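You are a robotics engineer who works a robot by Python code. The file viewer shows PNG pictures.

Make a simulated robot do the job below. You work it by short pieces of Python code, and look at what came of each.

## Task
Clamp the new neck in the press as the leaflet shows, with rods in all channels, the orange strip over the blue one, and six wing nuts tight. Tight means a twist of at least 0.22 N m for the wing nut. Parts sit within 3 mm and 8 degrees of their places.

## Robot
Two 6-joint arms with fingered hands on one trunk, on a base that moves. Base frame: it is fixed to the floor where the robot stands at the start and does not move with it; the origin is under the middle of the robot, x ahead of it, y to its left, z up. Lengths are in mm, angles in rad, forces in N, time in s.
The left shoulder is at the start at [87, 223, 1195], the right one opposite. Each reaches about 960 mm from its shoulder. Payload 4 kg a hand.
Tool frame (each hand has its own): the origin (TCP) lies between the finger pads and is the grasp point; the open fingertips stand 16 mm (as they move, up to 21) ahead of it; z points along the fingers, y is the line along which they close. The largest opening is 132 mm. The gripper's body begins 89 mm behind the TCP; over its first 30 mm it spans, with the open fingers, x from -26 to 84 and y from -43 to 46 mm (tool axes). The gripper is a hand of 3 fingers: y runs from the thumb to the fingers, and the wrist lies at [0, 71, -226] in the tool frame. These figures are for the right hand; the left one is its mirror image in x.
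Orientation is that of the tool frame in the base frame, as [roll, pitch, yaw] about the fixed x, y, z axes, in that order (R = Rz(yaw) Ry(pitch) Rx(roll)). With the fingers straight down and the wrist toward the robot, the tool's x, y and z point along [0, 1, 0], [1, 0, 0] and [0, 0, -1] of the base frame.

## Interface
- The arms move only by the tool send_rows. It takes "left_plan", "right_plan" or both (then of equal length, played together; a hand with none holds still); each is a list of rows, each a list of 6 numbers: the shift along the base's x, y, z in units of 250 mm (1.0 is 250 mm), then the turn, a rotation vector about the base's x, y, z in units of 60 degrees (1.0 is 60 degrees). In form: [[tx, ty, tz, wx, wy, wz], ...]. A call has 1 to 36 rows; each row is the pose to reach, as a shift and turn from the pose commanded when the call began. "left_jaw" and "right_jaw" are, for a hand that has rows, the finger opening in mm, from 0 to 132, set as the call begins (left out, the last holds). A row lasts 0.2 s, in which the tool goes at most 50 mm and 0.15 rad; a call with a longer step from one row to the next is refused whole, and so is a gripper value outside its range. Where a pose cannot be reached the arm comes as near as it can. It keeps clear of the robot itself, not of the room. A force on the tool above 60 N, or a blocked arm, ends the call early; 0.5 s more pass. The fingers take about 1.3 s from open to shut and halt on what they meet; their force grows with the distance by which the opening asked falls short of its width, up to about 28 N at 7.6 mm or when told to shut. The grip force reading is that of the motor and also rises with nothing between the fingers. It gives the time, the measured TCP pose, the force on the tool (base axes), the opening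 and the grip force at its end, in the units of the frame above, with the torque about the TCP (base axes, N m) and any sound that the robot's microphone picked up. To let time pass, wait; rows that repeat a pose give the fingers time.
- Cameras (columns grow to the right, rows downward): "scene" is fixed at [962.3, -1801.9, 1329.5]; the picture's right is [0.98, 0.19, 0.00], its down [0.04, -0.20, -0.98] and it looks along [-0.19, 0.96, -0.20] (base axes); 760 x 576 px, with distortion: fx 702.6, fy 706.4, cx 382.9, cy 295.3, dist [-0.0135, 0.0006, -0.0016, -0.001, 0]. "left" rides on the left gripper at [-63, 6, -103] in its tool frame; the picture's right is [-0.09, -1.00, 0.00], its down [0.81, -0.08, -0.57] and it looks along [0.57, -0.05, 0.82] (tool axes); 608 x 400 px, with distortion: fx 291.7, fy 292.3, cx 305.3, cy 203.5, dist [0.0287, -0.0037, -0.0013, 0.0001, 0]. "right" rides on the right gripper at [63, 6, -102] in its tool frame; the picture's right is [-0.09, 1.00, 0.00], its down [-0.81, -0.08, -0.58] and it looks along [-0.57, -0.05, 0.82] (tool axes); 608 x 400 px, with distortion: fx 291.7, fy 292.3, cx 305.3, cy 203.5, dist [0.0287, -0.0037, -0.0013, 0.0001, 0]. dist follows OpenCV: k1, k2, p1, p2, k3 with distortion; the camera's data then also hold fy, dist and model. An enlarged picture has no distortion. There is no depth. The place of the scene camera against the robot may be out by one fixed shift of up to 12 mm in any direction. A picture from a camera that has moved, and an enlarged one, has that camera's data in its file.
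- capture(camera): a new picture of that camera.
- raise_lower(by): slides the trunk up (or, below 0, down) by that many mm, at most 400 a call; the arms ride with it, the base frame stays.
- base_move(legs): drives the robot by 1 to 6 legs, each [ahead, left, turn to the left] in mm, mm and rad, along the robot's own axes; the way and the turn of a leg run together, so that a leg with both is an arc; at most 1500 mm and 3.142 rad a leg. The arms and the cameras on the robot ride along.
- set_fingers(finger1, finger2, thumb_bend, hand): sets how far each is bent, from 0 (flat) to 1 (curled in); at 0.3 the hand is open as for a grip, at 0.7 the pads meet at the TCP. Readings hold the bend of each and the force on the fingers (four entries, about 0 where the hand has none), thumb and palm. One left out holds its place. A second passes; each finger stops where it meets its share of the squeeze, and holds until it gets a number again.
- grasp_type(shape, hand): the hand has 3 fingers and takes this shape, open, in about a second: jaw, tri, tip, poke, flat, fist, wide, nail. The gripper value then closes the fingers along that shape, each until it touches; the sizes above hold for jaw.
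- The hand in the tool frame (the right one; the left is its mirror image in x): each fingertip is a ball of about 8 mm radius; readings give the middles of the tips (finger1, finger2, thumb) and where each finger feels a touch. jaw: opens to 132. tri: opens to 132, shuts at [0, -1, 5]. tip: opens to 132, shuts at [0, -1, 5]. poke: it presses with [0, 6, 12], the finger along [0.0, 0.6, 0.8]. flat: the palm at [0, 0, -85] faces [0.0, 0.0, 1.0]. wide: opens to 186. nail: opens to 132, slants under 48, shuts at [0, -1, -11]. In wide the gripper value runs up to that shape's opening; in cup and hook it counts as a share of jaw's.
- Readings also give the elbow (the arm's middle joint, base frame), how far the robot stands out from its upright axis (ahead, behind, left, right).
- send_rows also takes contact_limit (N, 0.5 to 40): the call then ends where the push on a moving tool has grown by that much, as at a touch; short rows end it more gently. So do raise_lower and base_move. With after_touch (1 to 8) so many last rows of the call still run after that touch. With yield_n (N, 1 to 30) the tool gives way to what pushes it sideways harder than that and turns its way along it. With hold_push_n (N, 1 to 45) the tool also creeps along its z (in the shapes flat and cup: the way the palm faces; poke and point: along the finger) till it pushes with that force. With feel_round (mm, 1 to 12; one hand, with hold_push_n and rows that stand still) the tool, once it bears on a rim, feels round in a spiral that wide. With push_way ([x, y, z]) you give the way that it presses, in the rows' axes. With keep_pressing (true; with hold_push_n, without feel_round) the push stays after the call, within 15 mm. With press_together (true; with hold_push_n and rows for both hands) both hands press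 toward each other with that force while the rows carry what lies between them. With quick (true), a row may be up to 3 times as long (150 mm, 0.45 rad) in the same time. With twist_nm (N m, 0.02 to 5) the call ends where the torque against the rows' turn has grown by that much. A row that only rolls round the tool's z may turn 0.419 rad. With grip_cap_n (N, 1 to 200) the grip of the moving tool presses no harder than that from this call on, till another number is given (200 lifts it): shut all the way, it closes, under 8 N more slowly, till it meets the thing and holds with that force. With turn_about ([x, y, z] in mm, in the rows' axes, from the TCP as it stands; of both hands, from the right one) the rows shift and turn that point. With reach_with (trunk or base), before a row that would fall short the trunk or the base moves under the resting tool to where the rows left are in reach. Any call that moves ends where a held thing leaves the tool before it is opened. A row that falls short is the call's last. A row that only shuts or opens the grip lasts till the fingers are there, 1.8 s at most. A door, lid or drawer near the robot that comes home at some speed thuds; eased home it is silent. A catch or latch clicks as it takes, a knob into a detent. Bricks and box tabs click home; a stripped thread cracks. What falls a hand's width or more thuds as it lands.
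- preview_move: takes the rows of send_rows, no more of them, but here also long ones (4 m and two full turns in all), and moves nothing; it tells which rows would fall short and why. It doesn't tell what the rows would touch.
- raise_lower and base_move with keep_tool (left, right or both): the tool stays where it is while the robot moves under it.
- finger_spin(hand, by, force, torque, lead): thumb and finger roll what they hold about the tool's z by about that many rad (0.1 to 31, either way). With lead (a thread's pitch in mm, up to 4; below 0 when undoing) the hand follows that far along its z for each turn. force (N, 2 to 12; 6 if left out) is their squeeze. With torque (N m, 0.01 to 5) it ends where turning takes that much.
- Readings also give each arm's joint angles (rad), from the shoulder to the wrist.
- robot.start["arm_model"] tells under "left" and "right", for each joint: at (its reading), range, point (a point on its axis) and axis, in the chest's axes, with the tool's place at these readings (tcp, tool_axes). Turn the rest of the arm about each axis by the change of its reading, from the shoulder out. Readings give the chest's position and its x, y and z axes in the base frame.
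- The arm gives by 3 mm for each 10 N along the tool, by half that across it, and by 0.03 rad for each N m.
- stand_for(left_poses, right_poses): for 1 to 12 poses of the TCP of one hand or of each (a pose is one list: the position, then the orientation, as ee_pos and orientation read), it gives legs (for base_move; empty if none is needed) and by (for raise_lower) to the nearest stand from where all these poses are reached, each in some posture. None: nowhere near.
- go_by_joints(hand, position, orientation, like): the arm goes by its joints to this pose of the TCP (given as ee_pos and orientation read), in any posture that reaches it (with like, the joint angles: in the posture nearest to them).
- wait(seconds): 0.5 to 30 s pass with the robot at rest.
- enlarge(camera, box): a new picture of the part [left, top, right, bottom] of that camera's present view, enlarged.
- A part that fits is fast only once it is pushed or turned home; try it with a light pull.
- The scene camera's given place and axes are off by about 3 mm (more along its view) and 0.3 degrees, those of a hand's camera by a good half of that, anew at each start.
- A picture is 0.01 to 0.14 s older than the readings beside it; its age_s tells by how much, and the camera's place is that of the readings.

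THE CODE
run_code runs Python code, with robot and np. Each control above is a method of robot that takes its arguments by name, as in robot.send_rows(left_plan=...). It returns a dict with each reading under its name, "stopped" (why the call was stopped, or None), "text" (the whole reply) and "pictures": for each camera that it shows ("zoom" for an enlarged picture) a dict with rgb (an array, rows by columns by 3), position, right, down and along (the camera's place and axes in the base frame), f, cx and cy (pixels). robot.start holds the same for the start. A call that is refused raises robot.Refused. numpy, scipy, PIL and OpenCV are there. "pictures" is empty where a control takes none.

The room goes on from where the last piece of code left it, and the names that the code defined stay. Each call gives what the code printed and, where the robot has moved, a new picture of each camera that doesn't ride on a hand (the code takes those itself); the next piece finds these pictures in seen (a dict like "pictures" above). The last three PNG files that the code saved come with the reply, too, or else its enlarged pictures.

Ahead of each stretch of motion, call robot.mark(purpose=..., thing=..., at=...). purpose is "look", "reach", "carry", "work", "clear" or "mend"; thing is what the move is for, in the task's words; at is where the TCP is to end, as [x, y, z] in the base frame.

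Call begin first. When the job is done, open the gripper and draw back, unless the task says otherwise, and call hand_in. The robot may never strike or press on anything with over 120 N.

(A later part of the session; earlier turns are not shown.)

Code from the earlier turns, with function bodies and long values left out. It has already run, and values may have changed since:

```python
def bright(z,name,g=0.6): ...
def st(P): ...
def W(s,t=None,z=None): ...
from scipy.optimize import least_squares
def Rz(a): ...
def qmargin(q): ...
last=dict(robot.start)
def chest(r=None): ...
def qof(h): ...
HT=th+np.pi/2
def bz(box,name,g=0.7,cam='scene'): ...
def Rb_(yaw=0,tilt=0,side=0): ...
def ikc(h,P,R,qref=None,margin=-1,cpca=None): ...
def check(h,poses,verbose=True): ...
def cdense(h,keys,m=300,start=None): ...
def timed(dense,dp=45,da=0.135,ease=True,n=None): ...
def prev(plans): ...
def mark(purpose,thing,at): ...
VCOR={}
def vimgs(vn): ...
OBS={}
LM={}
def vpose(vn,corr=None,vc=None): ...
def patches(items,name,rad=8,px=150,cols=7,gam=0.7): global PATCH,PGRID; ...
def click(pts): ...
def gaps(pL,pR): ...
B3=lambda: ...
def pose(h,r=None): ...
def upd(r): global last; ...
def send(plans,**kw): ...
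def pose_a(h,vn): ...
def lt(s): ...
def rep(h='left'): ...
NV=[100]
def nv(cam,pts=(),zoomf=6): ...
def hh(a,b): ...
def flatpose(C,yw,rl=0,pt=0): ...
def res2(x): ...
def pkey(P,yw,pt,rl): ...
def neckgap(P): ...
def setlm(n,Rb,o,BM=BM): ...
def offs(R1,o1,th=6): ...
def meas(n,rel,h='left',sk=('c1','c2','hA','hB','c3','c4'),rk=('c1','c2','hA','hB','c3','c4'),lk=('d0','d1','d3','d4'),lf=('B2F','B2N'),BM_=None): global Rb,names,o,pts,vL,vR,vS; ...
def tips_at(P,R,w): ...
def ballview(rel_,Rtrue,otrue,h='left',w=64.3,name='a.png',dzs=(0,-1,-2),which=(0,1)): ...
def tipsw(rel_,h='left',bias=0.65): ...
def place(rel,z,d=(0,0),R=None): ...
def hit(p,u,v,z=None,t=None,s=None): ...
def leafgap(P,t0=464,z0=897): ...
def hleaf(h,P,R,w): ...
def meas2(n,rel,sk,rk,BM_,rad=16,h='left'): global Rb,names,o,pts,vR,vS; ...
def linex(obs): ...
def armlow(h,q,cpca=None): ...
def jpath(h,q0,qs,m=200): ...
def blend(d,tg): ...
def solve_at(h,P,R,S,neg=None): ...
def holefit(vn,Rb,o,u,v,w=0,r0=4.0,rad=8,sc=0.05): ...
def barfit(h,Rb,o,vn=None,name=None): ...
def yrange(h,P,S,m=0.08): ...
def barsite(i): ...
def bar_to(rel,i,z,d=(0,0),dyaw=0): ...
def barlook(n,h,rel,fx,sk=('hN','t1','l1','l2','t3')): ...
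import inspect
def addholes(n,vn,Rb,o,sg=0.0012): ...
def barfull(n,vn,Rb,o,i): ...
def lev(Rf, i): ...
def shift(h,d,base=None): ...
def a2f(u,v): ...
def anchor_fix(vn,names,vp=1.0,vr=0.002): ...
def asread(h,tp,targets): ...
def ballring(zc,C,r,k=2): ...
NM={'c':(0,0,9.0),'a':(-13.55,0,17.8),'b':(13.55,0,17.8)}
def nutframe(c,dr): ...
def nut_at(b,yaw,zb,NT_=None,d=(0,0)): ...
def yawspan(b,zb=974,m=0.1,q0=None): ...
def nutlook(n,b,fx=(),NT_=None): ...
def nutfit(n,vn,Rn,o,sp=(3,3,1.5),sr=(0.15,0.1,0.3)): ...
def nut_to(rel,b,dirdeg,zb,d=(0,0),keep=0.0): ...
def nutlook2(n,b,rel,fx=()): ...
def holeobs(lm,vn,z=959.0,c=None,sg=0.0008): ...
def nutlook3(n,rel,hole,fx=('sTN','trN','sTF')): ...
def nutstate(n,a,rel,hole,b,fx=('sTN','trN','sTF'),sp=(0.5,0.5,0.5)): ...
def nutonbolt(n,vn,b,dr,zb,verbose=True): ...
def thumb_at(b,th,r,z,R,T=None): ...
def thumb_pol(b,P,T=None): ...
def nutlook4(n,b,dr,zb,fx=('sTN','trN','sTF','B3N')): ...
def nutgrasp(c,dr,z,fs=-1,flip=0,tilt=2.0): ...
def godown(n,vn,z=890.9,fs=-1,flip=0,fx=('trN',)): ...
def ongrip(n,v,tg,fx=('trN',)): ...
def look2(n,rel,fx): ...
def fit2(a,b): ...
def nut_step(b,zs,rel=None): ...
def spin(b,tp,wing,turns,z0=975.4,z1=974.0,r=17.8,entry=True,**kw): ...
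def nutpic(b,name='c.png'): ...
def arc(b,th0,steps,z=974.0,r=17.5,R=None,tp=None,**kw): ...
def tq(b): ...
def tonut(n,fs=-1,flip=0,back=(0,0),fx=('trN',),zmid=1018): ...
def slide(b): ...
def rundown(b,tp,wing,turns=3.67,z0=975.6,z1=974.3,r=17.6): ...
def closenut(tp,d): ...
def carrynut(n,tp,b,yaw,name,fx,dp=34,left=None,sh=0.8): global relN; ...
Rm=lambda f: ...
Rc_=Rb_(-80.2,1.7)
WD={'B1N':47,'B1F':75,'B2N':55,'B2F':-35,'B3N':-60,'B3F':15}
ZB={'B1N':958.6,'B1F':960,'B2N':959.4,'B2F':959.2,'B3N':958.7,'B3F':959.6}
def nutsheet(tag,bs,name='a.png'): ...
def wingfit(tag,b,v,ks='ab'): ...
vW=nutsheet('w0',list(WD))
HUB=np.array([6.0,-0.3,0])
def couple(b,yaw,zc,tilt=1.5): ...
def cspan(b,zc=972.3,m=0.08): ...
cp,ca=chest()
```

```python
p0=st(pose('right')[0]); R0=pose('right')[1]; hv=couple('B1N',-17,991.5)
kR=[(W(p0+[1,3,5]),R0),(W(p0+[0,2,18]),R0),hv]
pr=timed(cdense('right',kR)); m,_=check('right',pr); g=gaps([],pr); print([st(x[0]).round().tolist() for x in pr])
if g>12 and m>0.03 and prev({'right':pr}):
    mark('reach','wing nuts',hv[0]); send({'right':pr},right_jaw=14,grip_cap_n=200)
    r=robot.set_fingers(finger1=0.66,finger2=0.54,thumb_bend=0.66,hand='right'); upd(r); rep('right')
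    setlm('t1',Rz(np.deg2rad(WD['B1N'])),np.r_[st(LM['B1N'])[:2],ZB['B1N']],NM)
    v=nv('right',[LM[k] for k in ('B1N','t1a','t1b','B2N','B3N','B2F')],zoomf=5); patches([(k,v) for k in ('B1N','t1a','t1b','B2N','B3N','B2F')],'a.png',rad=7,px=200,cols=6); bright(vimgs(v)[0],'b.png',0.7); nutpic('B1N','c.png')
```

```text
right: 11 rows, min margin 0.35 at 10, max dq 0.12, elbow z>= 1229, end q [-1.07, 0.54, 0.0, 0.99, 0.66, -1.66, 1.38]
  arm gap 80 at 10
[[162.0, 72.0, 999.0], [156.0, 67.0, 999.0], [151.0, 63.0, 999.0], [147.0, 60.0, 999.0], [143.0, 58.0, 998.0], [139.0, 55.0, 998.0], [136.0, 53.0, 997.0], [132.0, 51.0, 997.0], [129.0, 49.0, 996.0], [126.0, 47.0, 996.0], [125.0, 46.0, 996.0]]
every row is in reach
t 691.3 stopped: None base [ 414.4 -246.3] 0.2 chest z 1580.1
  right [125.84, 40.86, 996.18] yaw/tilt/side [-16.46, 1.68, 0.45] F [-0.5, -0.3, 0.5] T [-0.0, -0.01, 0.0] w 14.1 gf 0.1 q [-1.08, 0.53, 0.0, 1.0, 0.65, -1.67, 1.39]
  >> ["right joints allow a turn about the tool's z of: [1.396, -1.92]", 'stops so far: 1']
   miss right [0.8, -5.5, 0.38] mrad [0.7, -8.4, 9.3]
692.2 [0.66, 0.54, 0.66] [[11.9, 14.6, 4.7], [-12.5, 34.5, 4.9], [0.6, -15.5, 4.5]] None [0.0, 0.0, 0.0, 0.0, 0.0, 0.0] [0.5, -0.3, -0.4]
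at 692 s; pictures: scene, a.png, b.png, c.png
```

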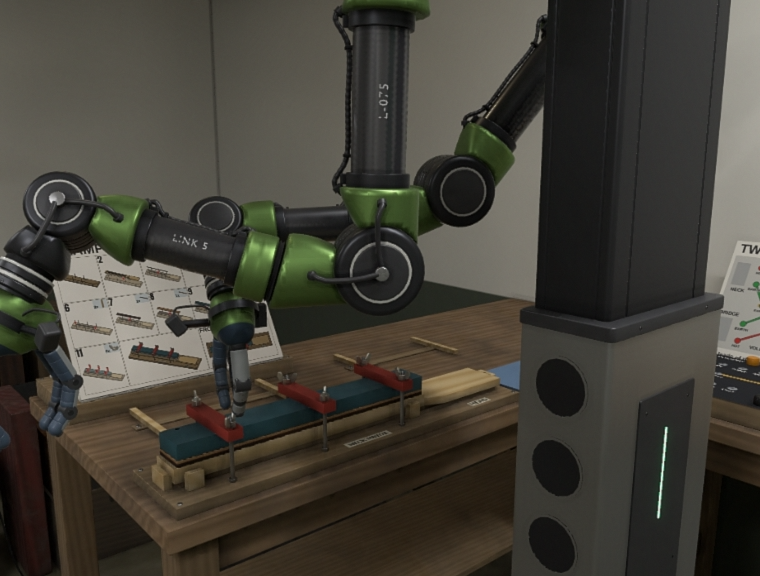

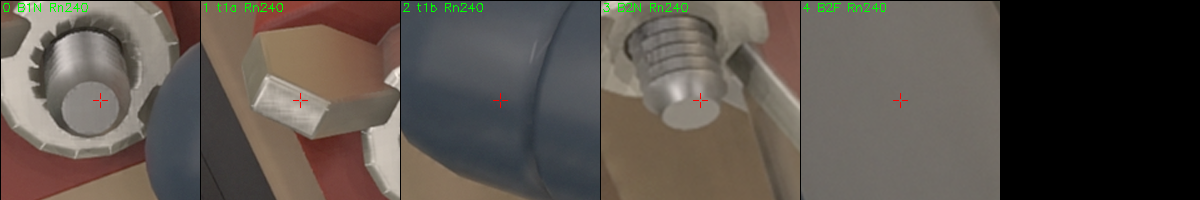

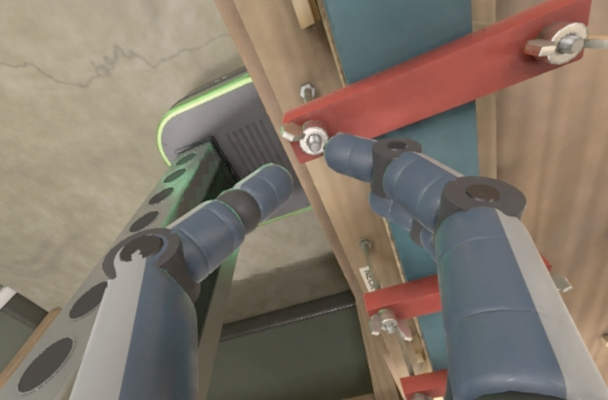

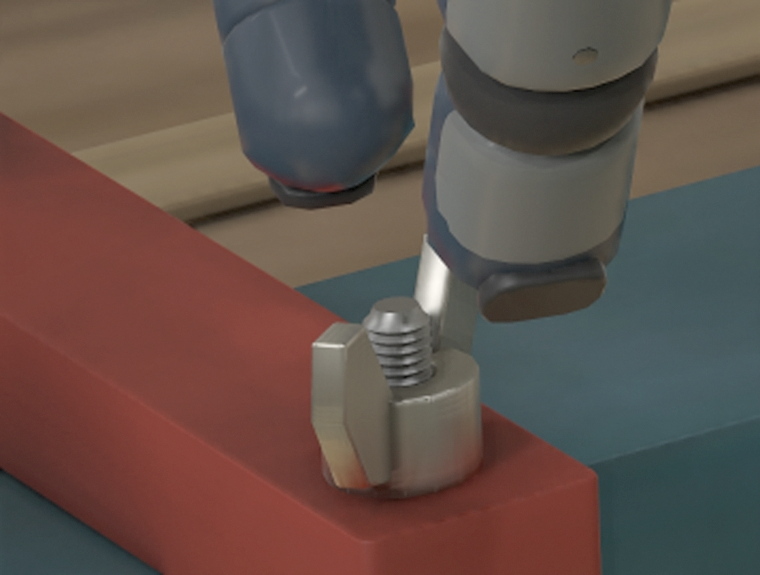

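```python
click([(90,108),(291,106),(690,115)]); anchor_fix(v,('B1N','t1a','B2N')); tp=pose_a('right',v); print(st(tp[0]).round(2),st(hv[0]).round(2))
def fork_down(b,yaw,tp,zc):
    t0=couple(b,yaw,zc+15.5); t1=couple(b,yaw,zc)
    pr=asread('right',tp,[t0]+[couple(b,yaw,zc+z) for z in (12,8,4,1,0)]); check('right',pr)
    mark('reach','wing nuts',t1[0]); send({'right':pr},contact_limit=3); rep('right'); return t1
def fork_look(b,fx=()):
    NV[0]+=1; n='t%d'%NV[0]; setlm(n,Rz(np.deg2rad(WD[b])),np.r_[st(LM[b])[:2],ZB[b]],NM); ks=(b,n+'a',n+'b')+tuple(fx)
    v=nv('right',[LM[k] for k in ks],zoomf=5); patches([(k,v) for k in ks],'a.png',rad=7,px=200,cols=6); bz([220,90,440,235],'b.png',cam='right'); nutpic(b,'c.png'); return v,ks
t1=fork_down('B1N',-17,tp,ZB['B1N']+13.8); v,ks=fork_look('B1N',('B2N','B1F'))
```

```text
Rn240 3 pts [0.01, -0.77, 0.5] [1.0, 0.6, -1.0] res [0.4, -0.3, -0.4, 0.4, 0.2, -0.3]
[126.   41.7 995.4] [125.   46.4 995.8]
  right: 6 rows, min margin 0.35 at 0, max dq 0.02, elbow z>= 1278, end q [-1.07, 0.55, 0.0, 0.92, 0.66, -1.61, 1.34]
t 694.1 stopped: None base [ 414.4 -246.3] 0.2 chest z 1580.1
  right [123.14, 46.29, 976.43] yaw/tilt/side [-17.11, 1.47, 0.03] F [-0.1, 0.0, -0.6] T [0.01, -0.01, 0.03] w 17.8 gf 0.0 q [-1.07, 0.55, 0.0, 0.9, 0.66, -1.61, 1.34]
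  >> ["right joints allow a turn about the tool's z of: [1.571, -0.873]", 'stops so far: 1']
   miss right [-1.83, 0.65, -0.78] mrad [-0.3, 0.7, -0.7]
694.1 [0.66, 0.54, 0.66] [[11.9, 14.6, 4.7], [-12.5, 34.5, 4.9], [0.6, -15.5, 4.5]] None [0.1, 0.0, 0.1, 0.0, 0.0, 0.0] [-0.1, -0.1, -0.6]
at 694 s; pictures: scene, a.png, b.png, c.png
```

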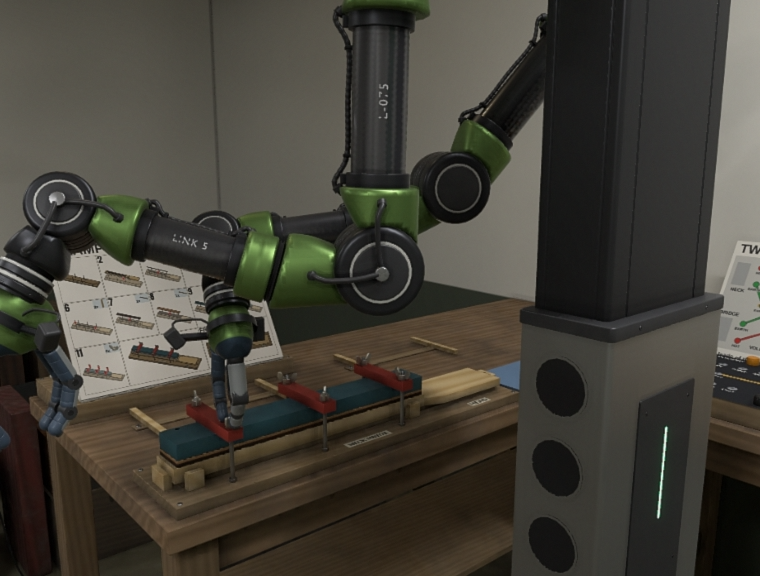

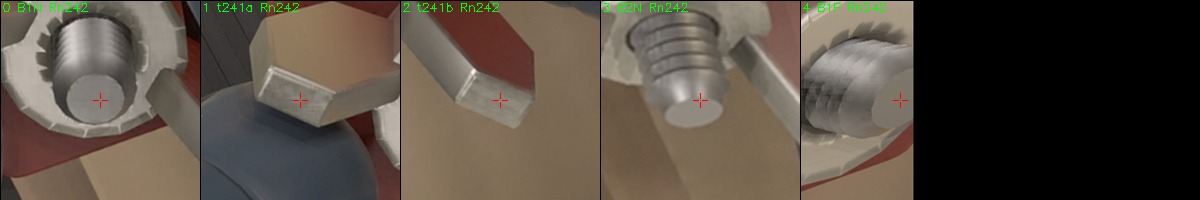

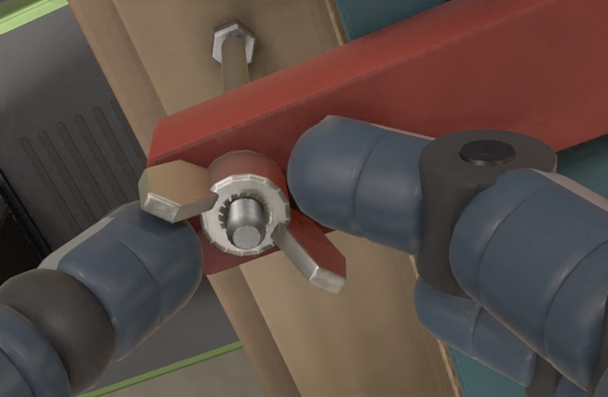

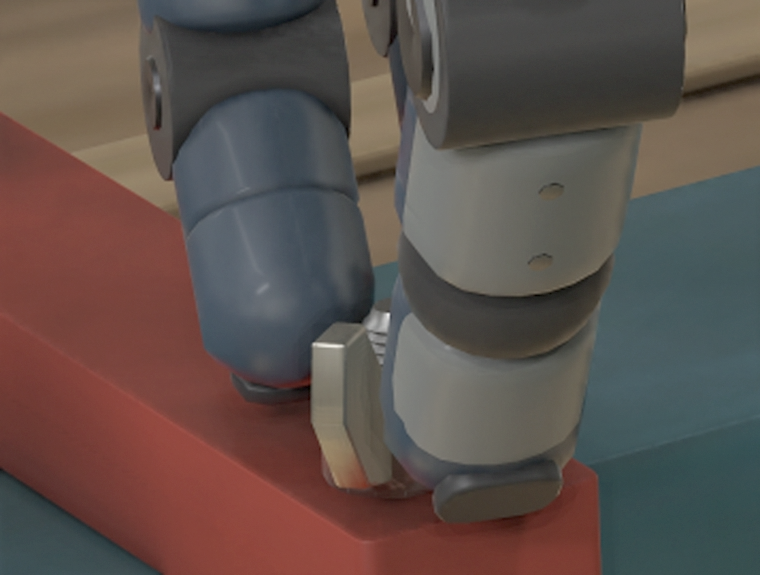

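```python
click([(95,99),(295,97),(495,99),(694,113)]); anchor_fix(v,ks); tp=pose_a('right',v); print(st(tp[0]).round(2),st(t1[0]).round(2),(tp[1].T@(LM['B1N']-tp[0])).round(2))
def hand_yaw(R): return np.rad2deg(np.arctan2(*(B3().T@R)[[1,0],1]))-90
def tq2(b):
    p,R=pose('right'); F=np.array(last['right_force'],float); c=LM[b]; M=np.array(last['right_torque'],float)+np.cross((p-c)/1000,F)
    t=last.get('right_touch') or [None]*3; f=last['right_finger forces']; rr=[None if x is None else round(float(np.hypot(*(p+R@np.array(x)-c)[:2])),1) for x in t]
    print('   twist about bolt %.3f'%M[2],'yaw %.1f'%hand_yaw(R),'touch radii',rr,'pad forces',f[0],f[4],'net',(B3().T@F).round(1).tolist(),[l for l in last['text'].split('\n') if 'sound' in l or 'heard' in l]); return M[2]
def stroke(b,tp,yaws,zc,**kw):
    pr=asread('right',tp,[couple(b,y,zc) for y in yaws]); m,_=check('right',pr); assert m>0.02
    mark('work','wing nuts',pr[-1][0]); send({'right':pr},**kw); rep('right'); T=tq2(b); bz([220,90,440,235],'b.png',cam='right'); nutpic(b,'c.png'); return T
zc=ZB['B1N']+13.8
T=stroke('B1N',tp,[-22,-27,-31]+list(np.arange(-33,-98,-2.0)),zc,twist_nm=0.15)
```

```text
Rn242 4 pts [0.38, -0.1, 0.85] [1.8, 0.7, -2.1] res [-0.1, -0.2, -0.6, 0.4, 0.5, 0.3, 0.3, -0.6]
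[123.8  46.5 975.8] [125.   46.4 976.5] [4.7 0.  2.1]
  right: 36 rows, min margin 0.21 at 35, max dq 0.08, elbow z>= 1237, end q [-1.16, 0.32, 0.0, 1.27, 0.22, -0.95, 2.79]
t 702.2 stopped: stopped in row 28 (right hand): the torque grew by the amount asked; the commanded pose is now the measured one base [ 414.4 -246.3] 0.2 chest z 1580.0
  right [121.01, 42.07, 976.68] yaw/tilt/side [-78.71, 1.74, 0.09] F [-2.7, 0.4, -0.4] T [-0.01, 0.06, 0.14] w 17.8 gf 3.7 q [-1.12, 0.34, 0.0, 1.24, 0.44, -1.06, 2.38]
  >> ["right joints allow a turn about the tool's z of: [0.349, -1.745]", 'stops so far: 1', 'stopped in row 28 (right hand): the torque grew by the amount asked; the commanded pose is now the measured one']
   miss right [2.92, 0.28, -0.47] mrad [0.4, -3.6, 321.3]
702.2 [0.66, 0.54, 0.67] [[12.4, 15.3, 4.1], [-12.5, 34.5, 4.9], [0.2, -16.6, 4.9]] [[6.5, 13.2, 3.6], None, [6.9, -14.2, 2.7]] [4.6, 0.0, 0.1, 0.0, 3.0, 0.0] [-2.0, -1.9, -0.4]
   twist about bolt 0.125 yaw -78.7 touch radii [13.9, None, 13.6] pad forces 4.6 3.0 net [-2.7, 0.4, -0.4] []
at 702 s; pictures: scene, b.png, c.png
```

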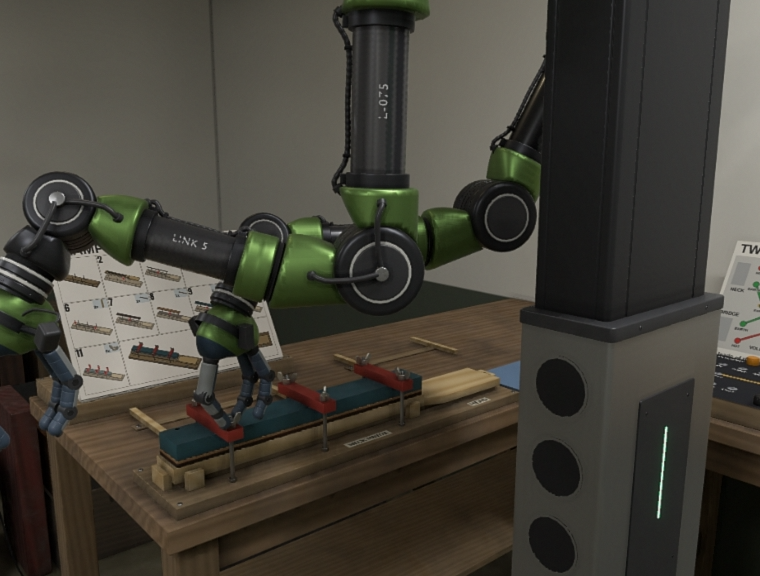

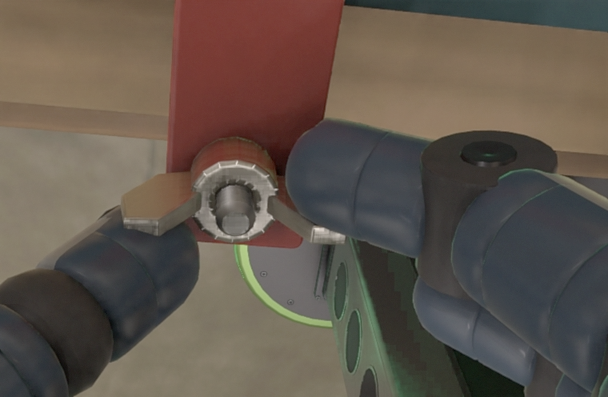

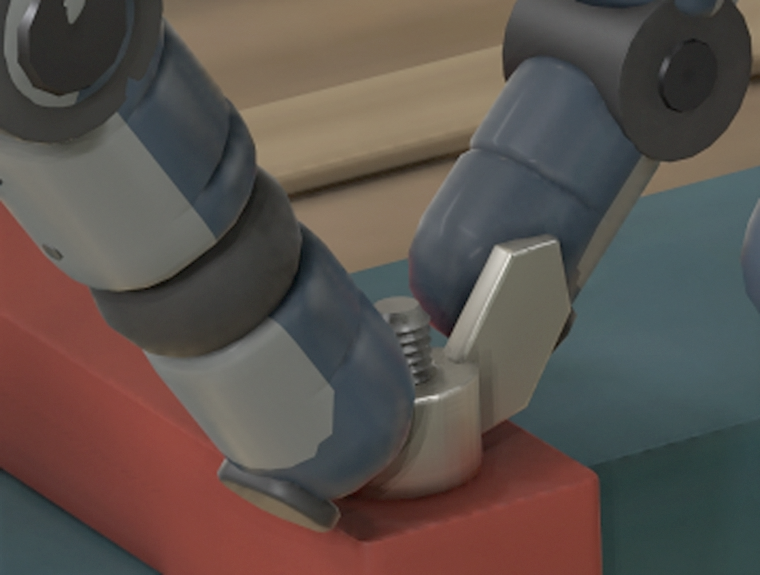

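```python
def couple(b,yaw,zc,tilt=1.5,side=0,hub=None):
    R=Rb_(yaw,tilt,side); c=st(LM[b]); return W(c[0],c[1],zc)-R@((HUB if hub is None else hub)+[0,0,4.3]),R
def feas(b,tilt,side,zc=972.3):
    q0=ikc('right',*couple(b,-70,zc,tilt,side),qof('right')); out={}
    for sg in (1,-1):
        q=q0
        for y in range(-70,-70+sg*230,sg*5):
            q2=ikc('right',*couple(b,y,zc,tilt,side),q) if q is not None else None
            if q2 is None or np.abs(q2-q).max()>0.6: break
            q=q2; out[y]=qmargin(q2)
    return ''.join(' ' if y not in out else ('#' if out[y]>0.08 else ('+' if out[y]>0.02 else '.')) for y in range(-180,160,5))
print(' '*14+''.join('|' if y%45==0 else ' ' for y in range(-180,160,5)))
for b in WD:
    for tl,sd in ((1.5,0),(10,0),(10,12),(10,-12),(-7,0)): print('%s %4.1f %4d '%(b,tl,sd),feas(b,tl,sd))
```

```text
|        |        |        |        |        |        |        |    
B1N  1.5    0  ...............+#############################                       
B1N 10.0    0  ................####################################################
B1N 10.0   12  ...............+####################################################
B1N 10.0  -12  ................+########################################           
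B1N -7.0    0  ...............+######################                              
B1F  1.5    0  ..............##################                                    
B1F 10.0    0  ..............#######################                               
B1F 10.0   12                                                                      
B1F 10.0  -12       ..........############################                         
B1F -7.0    0  .............+################                                      
B2N  1.5    0  ..............####################++.........................+######
B2N 10.0    0  ..............+#####################++.....................++#######
B2N 10.0   12  ..............###################++......................+##########
B2N 10.0  -12  ...............#######################++.....................++#####
B2N -7.0    0  ..............###################+............................+#####
B2F  1.5    0  ............######################+......................+##########
B2F 10.0    0  ............+######################++..................++###########
B2F 10.0   12  ...........+#####################++..................++#############
B2F 10.0  -12  .............########################++.................++##########
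B2F -7.0    0  ...........+####################++........................+#########
B3N  1.5    0  ...........###################+............................+########
B3N 10.0    0  ...........#####################+........................+##########
B3N 10.0   12  ..........##################++........................++############
B3N 10.0  -12  ............+#####################++........................++######
B3N -7.0    0  ..........+#################+................................+######
B3F  1.5    0  ........+###################+...........................+###########
B3F 10.0    0  .........#####################+.......................++############
B3F 10.0   12  ........+##################++.......................+###############
B3F 10.0  -12  ..........######################++.......................++#########
B3F -7.0    0  ........###################+.............................++#########
at 702 s; pictures: none, as the robot has not moved
```

```python
tp=(pose('right')[0]+B3()@np.array([0.4,0.5,-0.3]),pose('right')[1])
T=stroke('B1N',tp,list(np.arange(-81,-102,-2.5))+[-101]*3,zc,twist_nm=0.2); print(last['text'][last['text'].find('mean')-60:][:300])
```

```text
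right: 12 rows, min margin 0.12 at 8, max dq 0.06, elbow z>= 1236, end q [-1.17, 0.31, 0.0, 1.28, 0.16, -0.93, 2.88]
t 704.9 stopped: None base [ 414.4 -246.3] 0.2 chest z 1579.8
  right [119.14, 41.43, 978.16] yaw/tilt/side [-100.5, 1.6, -0.12] F [3.2, 0.6, 1.5] T [0.05, 0.02, 0.17] w 17.8 gf 5.7 q [-1.17, 0.32, 0.0, 1.28, 0.16, -0.94, 2.87]
  >> ["right joints allow a turn about the tool's z of: [0.0, -2.094]", 'stops so far: 1']
   miss right [1.26, -0.09, 1.38] mrad [1.8, -2.0, 8.8]
704.9 [0.66, 0.54, 0.66] [[11.6, 14.3, 6.6], [-12.5, 34.5, 4.9], [0.2, -16.9, 4.8]] [[5.6, 13.2, 6.1], None, [7.7, -17.5, 3.8]] [6.9, 0.0, 0.0, 0.0, 4.8, 0.0] [1.5, 2.9, 1.5]
   twist about bolt 0.191 yaw -100.5 touch radii [14.5, None, 16.4] pad forces 6.9 4.8 net [3.2, 0.6, 1.5] []
n: [3.112, 0.002, 2.607]
left_force: [-0.5, 0.3, -1.2]
left_mean force: [0.35, -0.13, 0.5]
left_torque: [0.02, 0.0, 0.0]
left_width: 36.3
left_finger_force: 0.0
left_shape: jaw
left_bend: [0.59, 0.59, 0.59]
left_finger forces: [0.0, 0.0, 0.1, 0.0, 0.0, 0.0]
left_fingertips: [[-11.4, 26.5, 4.5], [11.
at 705 s; pictures: scene, b.png, c.png
```

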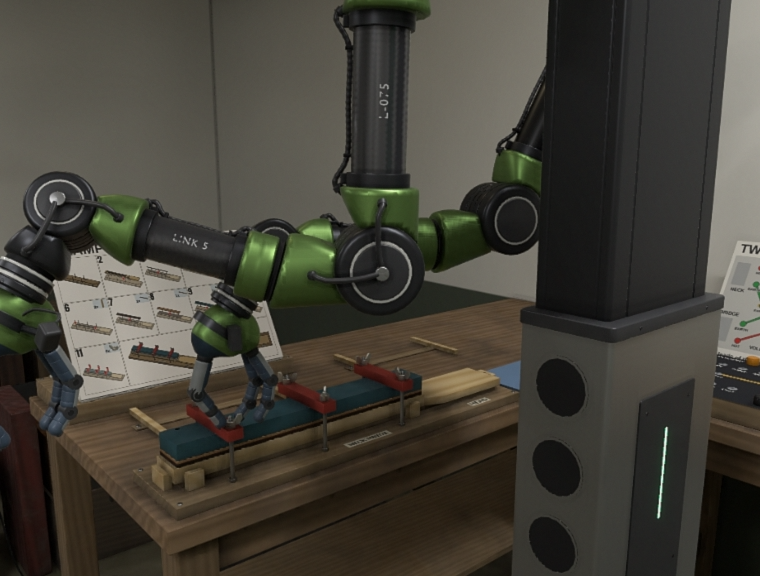

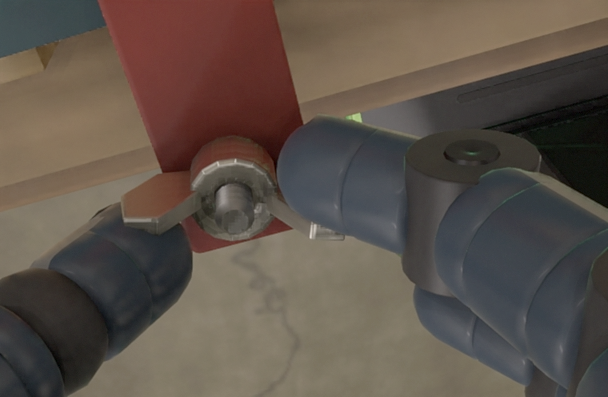

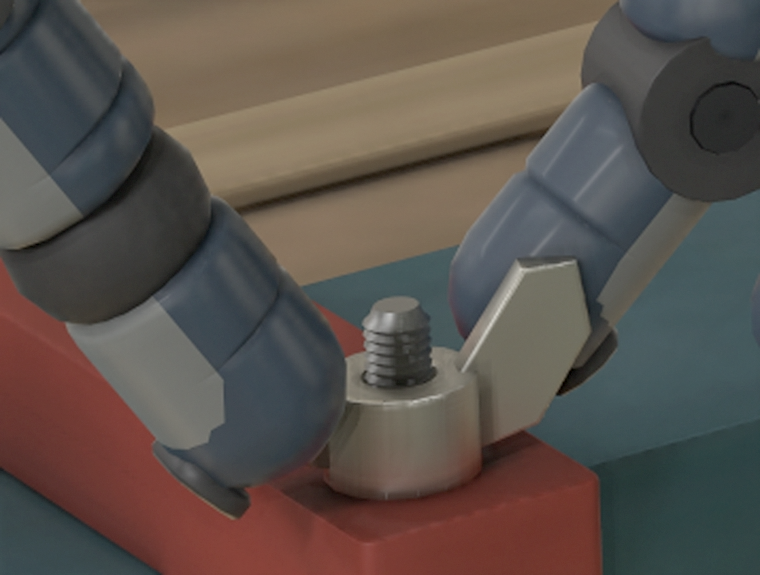

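```python
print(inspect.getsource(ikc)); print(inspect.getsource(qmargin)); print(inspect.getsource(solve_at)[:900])
print([ (j['range']) for j in robot.start['arm_model']['right']['joints']] if 'joints' in robot.start['arm_model']['right'] else str(robot.start['arm_model']['right'])[:600])
print(st(ca@np.array([87,-223,0])+cp), st(cp))
```

```text
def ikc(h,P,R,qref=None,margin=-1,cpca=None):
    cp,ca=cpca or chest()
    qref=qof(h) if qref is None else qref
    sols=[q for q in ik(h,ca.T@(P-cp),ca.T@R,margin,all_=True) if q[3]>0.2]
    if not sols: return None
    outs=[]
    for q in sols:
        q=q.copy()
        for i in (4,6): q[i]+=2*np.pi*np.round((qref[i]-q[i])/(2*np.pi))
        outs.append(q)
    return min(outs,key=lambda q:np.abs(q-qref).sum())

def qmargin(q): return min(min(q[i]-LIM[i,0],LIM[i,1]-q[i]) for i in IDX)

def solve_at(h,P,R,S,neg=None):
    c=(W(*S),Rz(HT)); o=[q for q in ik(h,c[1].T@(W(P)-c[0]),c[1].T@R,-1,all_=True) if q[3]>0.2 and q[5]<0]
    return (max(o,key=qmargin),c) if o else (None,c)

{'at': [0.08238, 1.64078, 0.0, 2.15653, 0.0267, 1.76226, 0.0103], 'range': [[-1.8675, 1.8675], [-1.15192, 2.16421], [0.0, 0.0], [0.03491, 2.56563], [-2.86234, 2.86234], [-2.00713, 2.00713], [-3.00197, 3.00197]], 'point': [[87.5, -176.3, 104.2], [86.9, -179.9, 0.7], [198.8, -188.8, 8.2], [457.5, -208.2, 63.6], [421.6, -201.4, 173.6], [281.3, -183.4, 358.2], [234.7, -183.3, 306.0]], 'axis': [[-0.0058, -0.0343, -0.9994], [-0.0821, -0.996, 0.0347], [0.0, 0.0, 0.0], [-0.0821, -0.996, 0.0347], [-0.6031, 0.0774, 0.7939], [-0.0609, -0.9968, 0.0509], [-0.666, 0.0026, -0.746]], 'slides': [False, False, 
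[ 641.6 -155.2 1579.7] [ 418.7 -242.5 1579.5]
at 705 s; pictures: none, as the robot has not moved
```

```python
def frange(b,S,cz,tilt,side,zc=972.3,m=0.06,y0=-70):
    c=(W(S[0],S[1],cz),Rz(HT)); q0=ikc('right',*couple(b,y0,zc,tilt,side),np.array([-0.9,0.4,0,1.2,0.45,-1.1,2.2]),cpca=c); out=[]
    if q0 is None or qmargin(q0)<m: return None
    for sg in (-1,1):
        q=q0; y=y0
        while abs(y-y0)<230:
            q2=ikc('right',*couple(b,y+sg*5,zc,tilt,side),q,cpca=c)
            if q2 is None or np.abs(q2-q).max()>0.5 or qmargin(q2)<m or q2[3]<0.35: break
            q=q2; y+=sg*5
        out.append(y)
    return out
for S,bs in (((418,-243),('B1N','B1F')),((380,-243),('B1N','B1F')),((560,-243),('B2N','B2F')),((540,-243),('B2N','B2F')),((418,-460),('B2N','B2F','B3N','B3F')),((600,-400),('B3N','B3F')),((600,-430),('B3N','B3F'))):
    for cz in (1579,1550,1520):
        print(S,cz,{b:[frange(b,S,cz,tl,sd) for tl,sd in ((1.5,0),(7,0),(7,-10))] for b in bs})
```

```text
(418, -243) 1579 {'B1N': [[-100, 35], [-100, 160], [-95, 80]], 'B1F': [[-110, -25], [-110, -15], [-105, 15]]}
(418, -243) 1550 {'B1N': [[-100, 20], [-100, 25], [-100, 25]], 'B1F': [[-110, -10], [-110, 10], [-105, 30]]}
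(418, -243) 1520 {'B1N': [[-100, 5], [-100, 5], [-100, 15]], 'B1F': [[-110, 5], [-110, 45], [-105, 50]]}
(380, -243) 1579 {'B1N': [[-100, 15], [-100, 20], [-100, 25]], 'B1F': [[-110, 5], [-110, 45], [-110, 45]]}
(380, -243) 1550 {'B1N': [[-100, 5], [-100, 5], [-100, 15]], 'B1F': [[-110, 25], [-110, 25], [-110, 25]]}
(380, -243) 1520 {'B1N': [[-100, -5], [-100, -5], [-100, 5]], 'B1F': [[-110, 0], [-110, 0], [-110, 5]]}
(560, -243) 1579 {'B2N': [[-100, 160], [-100, 35], [-100, 35]], 'B2F': [[-110, -15], [-110, 5], [-105, 30]]}
(560, -243) 1550 {'B2N': [[-100, 10], [-100, 15], [-100, 20]], 'B2F': [[-110, 5], [-110, 45], [-110, 45]]}
(560, -243) 1520 {'B2N': [[-100, 0], [-100, 0], [-100, 10]], 'B2F': [[-110, 25], [-110, 15], [-110, 15]]}
(540, -243) 1579 {'B2N': [[-100, 15], [-100, 20], [-100, 25]], 'B2F': [[-110, 5], [-110, 45], [-110, 45]]}
(540, -243) 1550 {'B2N': [[-100, 5], [-100, 5], [-100, 15]], 'B2F': [[-110, 25], [-110, 25], [-110, 25]]}
(540, -243) 1520 {'B2N': [[-100, -5], [-100, -5], [-100, 5]], 'B2F': [[-110, 0], [-110, 0], [-110, 5]]}
(418, -460) 1579 {'B2N': [[-130, 5], [-130, 160], [-125, 55]], 'B2F': [None, None, [-130, -40]], 'B3N': [[-145, -40], [-140, -35], [-140, -25]], 'B3F': [[-150, -25], [-145, 160], [-145, 20]]}
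(418, -460) 1550 {'B2N': [[-130, -10], [-125, -5], [-125, -5]], 'B2F': [[-135, -65], [-135, -65], [-130, -25]], 'B3N': [[-145, -50], [-140, -45], [-140, -35]], 'B3F': [[-150, 5], [-145, -20], [-145, -20]]}
(418, -460) 1520 {'B2N': [[-130, -25], [-125, -20], [-125, -15]], 'B2F': [[-135, -55], [-135, -45], [-130, -10]], 'B3N': [[-140, -55], [-140, -55], [-140, -45]], 'B3F': [[-145, -40], [-145, -40], [-145, -30]]}
(600, -400) 1579 {'B3N': [[-125, 0], [-120, 5], [-120, 10]], 'B3F': [[-130, -45], [-130, -35], [-125, -5]]}
(600, -400) 1550 {'B3N': [[-120, -15], [-120, -10], [-120, -5]], 'B3F': [[-130, -30], [-130, -10], [-125, 15]]}
(600, -400) 1520 {'B3N': [[-120, -25], [-120, -25], [-120, -15]], 'B3F': [[-130, -15], [-130, 30], [-125, 30]]}
(600, -430) 1579 {'B3N': [[-125, 25], [-125, 25], [-120, 25]], 'B3F': [[-130, -70], [-130, -70], [-130, -25]]}
(600, -430) 1550 {'B3N': [[-125, -10], [-125, -5], [-120, 0]], 'B3F': [[-130, -55], [-130, -45], [-130, -10]]}
(600, -430) 1520 {'B3N': [[-125, -25], [-125, -20], [-120, -15]], 'B3F': [[-130, -40], [-130, -25], [-130, 5]]}
at 705 s; pictures: none, as the robot has not moved
```

```python
WD['B1N']=-21; ZB['B1N']=958.25; v,ks=fork_look('B1N',('sHN','B2N'))
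```

```text
at 705 s; pictures: a.png, b.png, c.png
```

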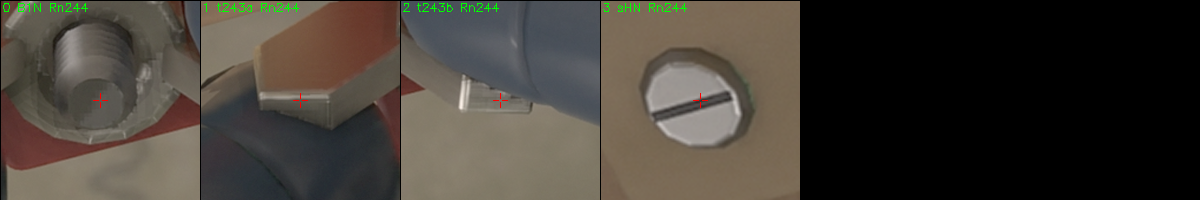

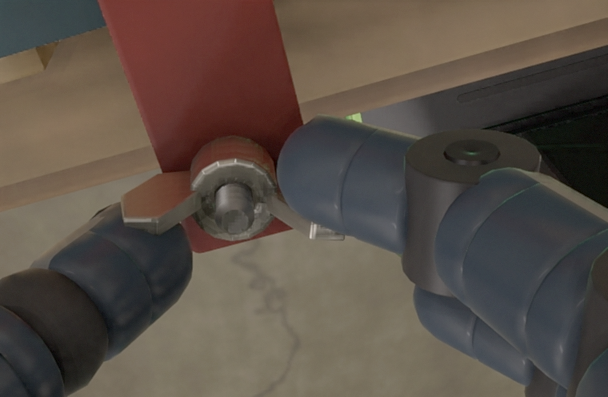

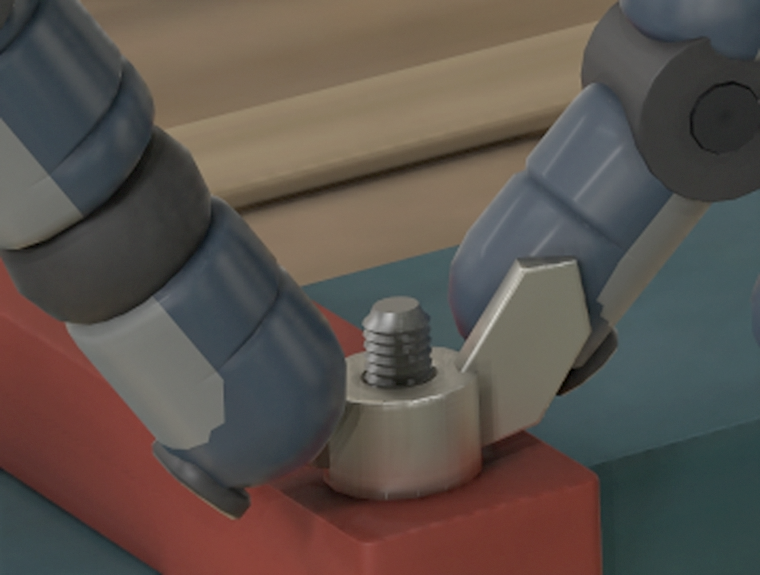

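```python
click([(97,102),(296,107),(497,93),(691,106)])
def wingstate(b,v,ks):
    B=st(LM[b]); O=[(np.array(NM[k[-1]],float),*OBS[(k,v)]) for k in ks[1:3] if (k,v) in OBS]; fx=[(LM[k],*OBS[(k,v)]) for k in (ks[0],)+tuple(ks[3:]) if (k,v) in OBS]
    def rs(x):
        c,Rc=vpose(v,None,x[2:]*[1,1,1,.002,.002,.002]); R=Rz(np.deg2rad(x[0])); r=[]
        for X,xy,sg in [(W(R@a_+[B[0],B[1],x[1]]),xy,sg) for a_,xy,sg in O]+fx:
            Y=Rc.T@(X-c); r+=list((Y[:2]/Y[2]-xy)/np.hypot(sg,0.2/Y[2]))
        return np.r_[r,(x[1]-ZB[b])/0.3,(x[0]-WD[b])/60,x[2:5]/1.0,x[5:]/1.5]
    so=least_squares(rs,np.r_[WD[b],ZB[b],np.zeros(6)],loss='soft_l1',f_scale=2); x=so.x; WD[b]=x[0]; VCOR[v]=x[2:]*[1,1,1,.002,.002,.002]; tp=pose_a('right',v)
    print(b,'wings %.1f'%x[0],'base %.2f'%x[1],'res',so.fun[:-8].round(1).tolist(),'tcp',st(tp[0]).round(2).tolist(),'hub in tool',(tp[1].T@(W(B[0],B[1],st(tp[0])[2])-tp[0])).round(1).tolist())
    F=np.array(last.get('right_mean force',last['right_force']),float)
    for nm,T in zip(('finger1','finger2','thumb'),last['right_fingertips']):
        X=st(tp[0]+tp[1]@np.array(T))-B; u=Rz(np.deg2rad(-x[0]))@X; u=u*np.sign(u[0])
        print('  ',nm,'along wing %.1f behind it %.1f h %.1f'%(u[0],u[1],X[2]+B[2]-x[1]),('twist if alone %.3f'%(np.cross(X/1000,B3().T@F)[2])) if nm=='thumb' else '')
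    return tp
tp=wingstate('B1N',v,ks)
```

```text
B1N wings -18.7 base 958.14 res [-0.1, 0.2, 0.1, 0.3, -0.3, -0.2, 0.3, -0.4] tcp [119.4, 41.32, 977.89] hub in tool [6.5, -1.4, -0.0]
   finger1 along wing 15.0 behind it 7.4 h 13.6 
   finger2 along wing 38.3 behind it -13.6 h 15.8 
   thumb along wing 14.3 behind it 8.4 h 14.4 twist if alone -0.010
at 705 s; pictures: none, as the robot has not moved
```

```python
TF=np.array([0.3,-15.5,4.4])
def wingpose(b,w,along,behind,zc,R,T=None):
    u=Rz(np.deg2rad(w))@np.array([along,behind,0]); c=st(LM[b]); return W(c[0]+u[0],c[1]+u[1],zc)-R@(TF if T is None else T),R
def push(b,tp,ws,Ts,zc,along=13.0,cmp=0.2,Rs=None,pre=(),T=None,hold=3,**kw):
    path=list(pre)+[wingpose(b,w,along,8.2-cmp*Tq/0.013,zc,tp[1] if Rs is None else Rs[i],T) for i,(w,Tq) in enumerate(zip(ws,Ts))]
    path+=[path[-1]]*hold; pr=asread('right',tp,path); m,_=check('right',pr); assert m>0.02
    mark('work','wing nuts',pr[-1][0]); send({'right':pr},**kw); rep('right'); tq2(b)
    F=B3().T@np.array(last.get('right_mean force',last['right_force']),float); print('   mean force',F.round(2),np.hypot(*F[:2]).round(2)); return path[-1]
ws=161.3-np.arange(0,31,5.); cmd=push('B1N',tp,ws,[0.12]+list(0.18+0.0022*(161.3-ws[1:])),972.2)
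WD['B1N']=-48; v,ks=fork_look('B1N',('sHN',))
```

```text
right: 10 rows, min margin 0.14 at 0, max dq 0.01, elbow z>= 1236, end q [-1.15, 0.32, 0.0, 1.27, 0.18, -0.94, 2.84]
t 706.7 stopped: stopped in row 8 (right hand): the held thing left the tool; the commanded pose is now the measured one base [ 414.5 -246.3] 0.1 chest z 1579.5
  right [118.78, 44.15, 978.91] yaw/tilt/side [-100.23, 1.61, 0.39] F [-2.3, -4.8, 2.3] T [0.02, 0.03, 0.03] w 18.3 gf 2.5 q [-1.16, 0.32, 0.0, 1.27, 0.18, -0.94, 2.86]
  >> ["right joints allow a turn about the tool's z of: [0.0, -1.92]", 'stops so far: 1', 'stopped in row 8 (right hand): the held thing left the tool; the commanded pose is now the measured one']
   miss right [-3.36, -7.63, 1.58] mrad [-8.8, 1.3, 4.5]
706.7 [0.66, 0.54, 0.67] [[11.6, 15.8, 4.7], [-12.5, 34.5, 4.9], [0.0, -16.2, 5.4]] [None, None, [6.7, -14.6, 5.1]] [0.1, 0.1, 0.0, 0.0, 5.2, 0.0] [2.3, -4.8, 2.3]
   twist about bolt 0.023 yaw -100.2 touch radii [None, None, 14.5] pad forces 0.1 5.2 net [-2.3, -4.8, 2.3] []
   mean force [-2.3 -4.8  2.3] 5.32
at 707 s; pictures: scene, a.png, b.png, c.png
```

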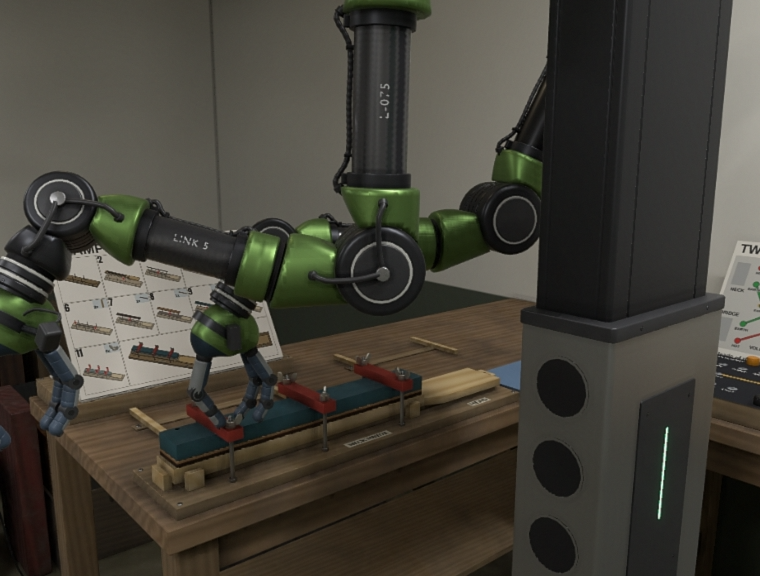

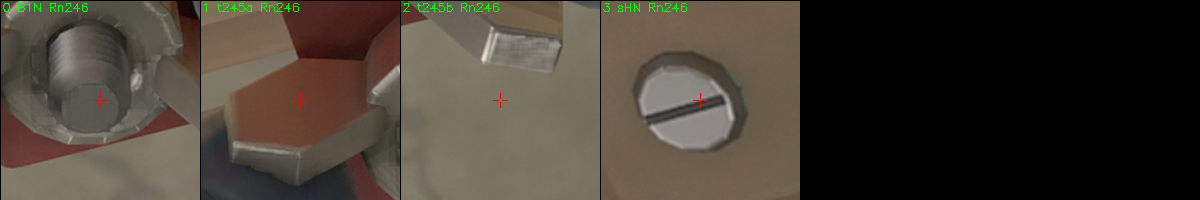

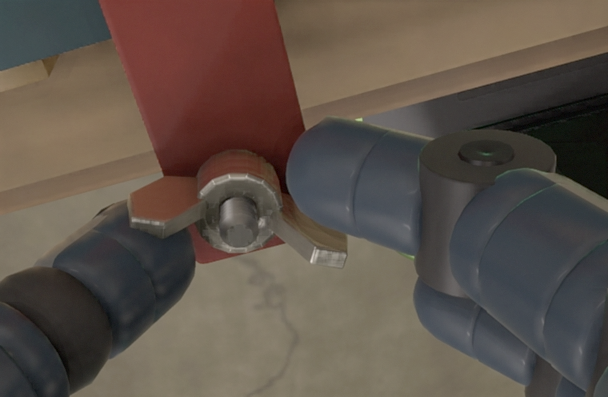

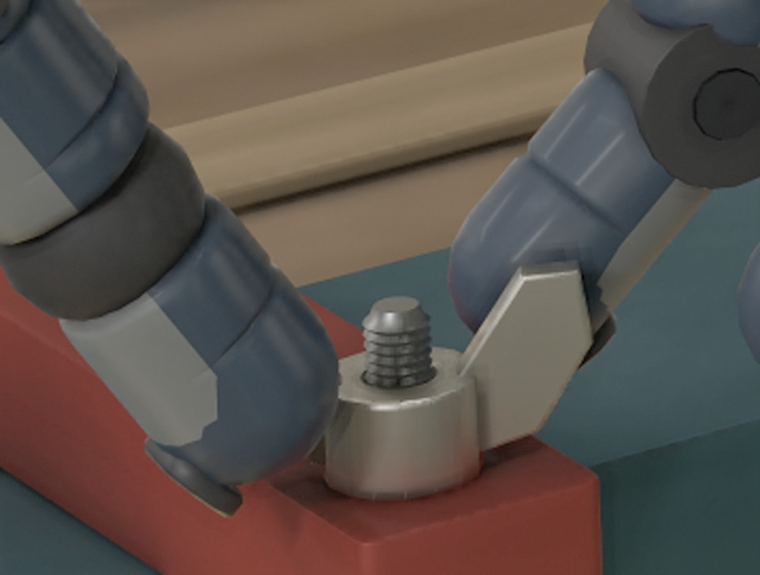

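```python
click([(90,108),(266,165),(522,51),(685,108)]); WD['B1N']=-23; tp=wingstate('B1N',v,ks)
w0=WD['B1N']+180; ws=w0-np.array([0,0,0,4,8,12,16,20,24,28]); Ts=[0.05,0.11,0.16]+list(0.19+0.0022*(w0-ws[3:]))
cmd=push('B1N',tp,ws,Ts,972.2,cmp=0.42,along=13.3)
WD['B1N']=-48; v,ks=fork_look('B1N',('sHN',))
```

```text
B1N wings -26.9 base 958.25 res [0.3, 0.1, -0.2, -0.0, -0.0, -0.2, 0.1, -0.0] tcp [119.54, 44.17, 978.27] hub in tool [3.7, -1.0, -0.1]
   finger1 along wing 13.9 behind it 12.4 h 15.7 
   finger2 along wing 38.7 behind it -5.3 h 16.2 
   thumb along wing 13.4 behind it 7.9 h 14.2 twist if alone 0.072
  right: 13 rows, min margin 0.15 at 0, max dq 0.01, elbow z>= 1236, end q [-1.13, 0.32, 0.0, 1.28, 0.2, -0.95, 2.82]
t 710.0 stopped: None base [ 414.4 -246. ] 0.1 chest z 1580.4
  right [121.07, 58.48, 977.68] yaw/tilt/side [-100.47, 1.36, 0.34] F [-9.6, 2.2, 0.0] T [-0.04, 0.05, -0.06] w 22.2 gf 5.0 q [-1.13, 0.32, 0.0, 1.27, 0.2, -0.94, 2.82]
  >> ["right joints allow a turn about the tool's z of: [0.0, -1.92]", 'stops so far: 1']
   miss right [-4.78, 2.71, -0.02] mrad [1.6, 4.2, -4.2]
710.0 [0.66, 0.54, 0.61] [[11.6, 15.8, 4.7], [-12.5, 34.5, 4.9], [-0.2, -19.4, 2.1]] [None, None, [-0.7, -14.3, 3.6]] [0.0, 0.0, 0.0, 0.0, 9.7, 0.0] [-7.7, -6.1, 0.0]
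   twist about bolt 0.045 yaw -100.5 touch radii [None, None, 17.5] pad forces 0.0 9.7 net [-9.6, 2.2, 0.0] []
   mean force [-7.8 -6.   1.1] 9.9
at 710 s; pictures: scene, a.png, b.png, c.png
```

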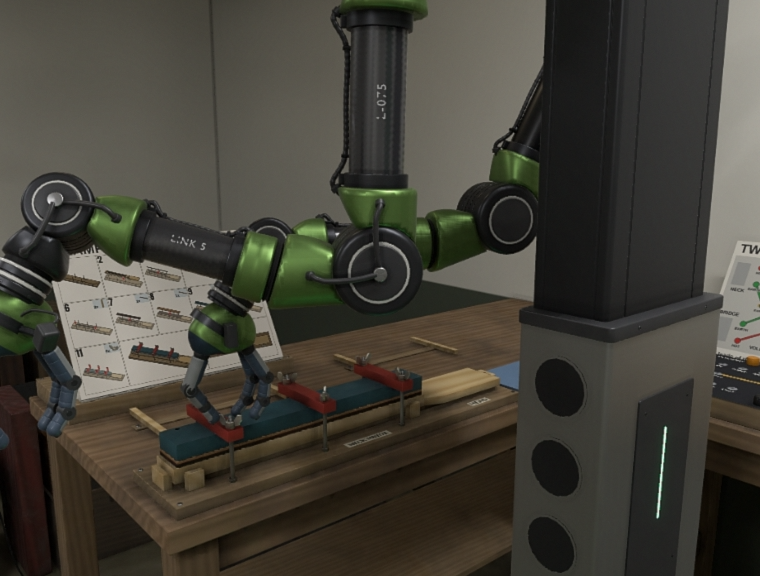

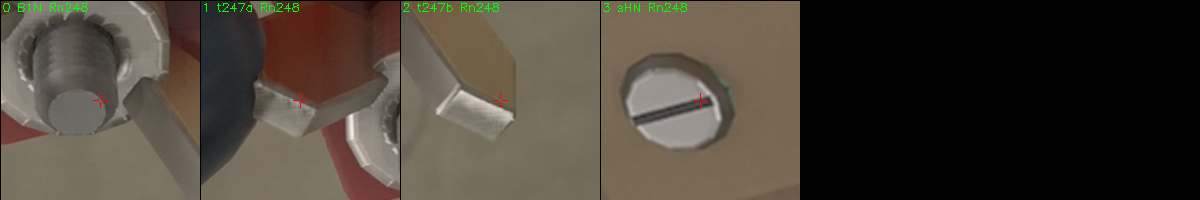

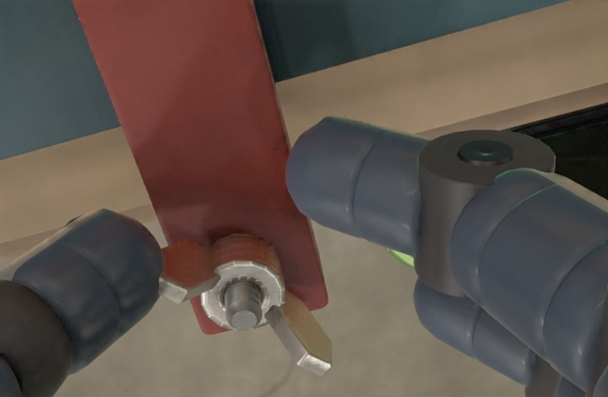

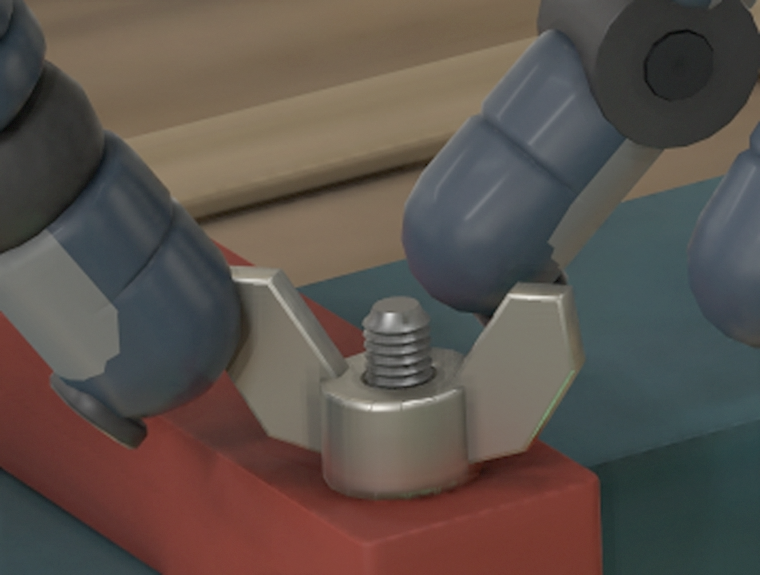

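```python
click([(76,112),(285,110),(475,113),(672,109)]); WD['B1N']=-44; tp=wingstate('B1N',v,ks)
cmdtrue=cmd  # the commanded pose, in true coordinates
H53=np.array([-6.0,-0.3,0]); yaw0=WD['B1N']-90+51; print(yaw0)
tgt=couple('B1N',yaw0,972.0,hub=H53); mid=(W(st(cmdtrue[0])*0.3+st(tgt[0])*0.7),cmdtrue[1])
pr=asread('right',cmdtrue,timed(cdense('right',[mid,tgt],start=cmdtrue),n=5)); check('right',pr)
mark('reach','wing nuts',tgt[0]); send({'right':pr},right_jaw=42); rep('right'); v,ks=fork_look('B1N',('sHN',))
```

```text
B1N wings -49.3 base 958.26 res [-1.2, -0.6, 0.2, 0.4, 0.9, -0.2, 0.3, 0.3] tcp [122.68, 58.76, 977.34] hub in tool [-11.3, -1.4, 0.0]
   finger1 along wing 0.9 behind it -28.7 h 14.7 
   finger2 along wing 28.8 behind it 21.7 h 15.2 
   thumb along wing 20.9 behind it 2.7 h 16.5 twist if alone 0.205
-88.32560885219613
  right: 5 rows, min margin 0.20 at 0, max dq 0.08, elbow z>= 1240, end q [-1.12, 0.35, 0.0, 1.22, 0.35, -0.98, 2.56]
t 711.5 stopped: None base [ 414.4 -246.3] 0.2 chest z 1579.8
  right [117.97, 55.19, 975.22] yaw/tilt/side [-88.56, 1.33, -0.07] F [0.5, 0.5, 0.9] T [0.0, 0.01, -0.02] w 41.6 gf 0.0 q [-1.12, 0.35, 0.0, 1.23, 0.35, -0.98, 2.56]
  >> ["right joints allow a turn about the tool's z of: [0.175, -1.745]", 'stops so far: 1']
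   miss right [4.26, -1.44, -1.71] mrad [1.0, -2.6, 0.5]
711.5 [0.57, 0.57, 0.58] [[11.5, 29.4, 5.5], [-11.8, 28.1, 4.8], [0.5, -30.7, 3.8]] None [0.0, 0.0, 0.0, 0.0, 0.0, 0.0] [-0.1, 0.7, 0.9]
at 711 s; pictures: scene, a.png, b.png, c.png
```

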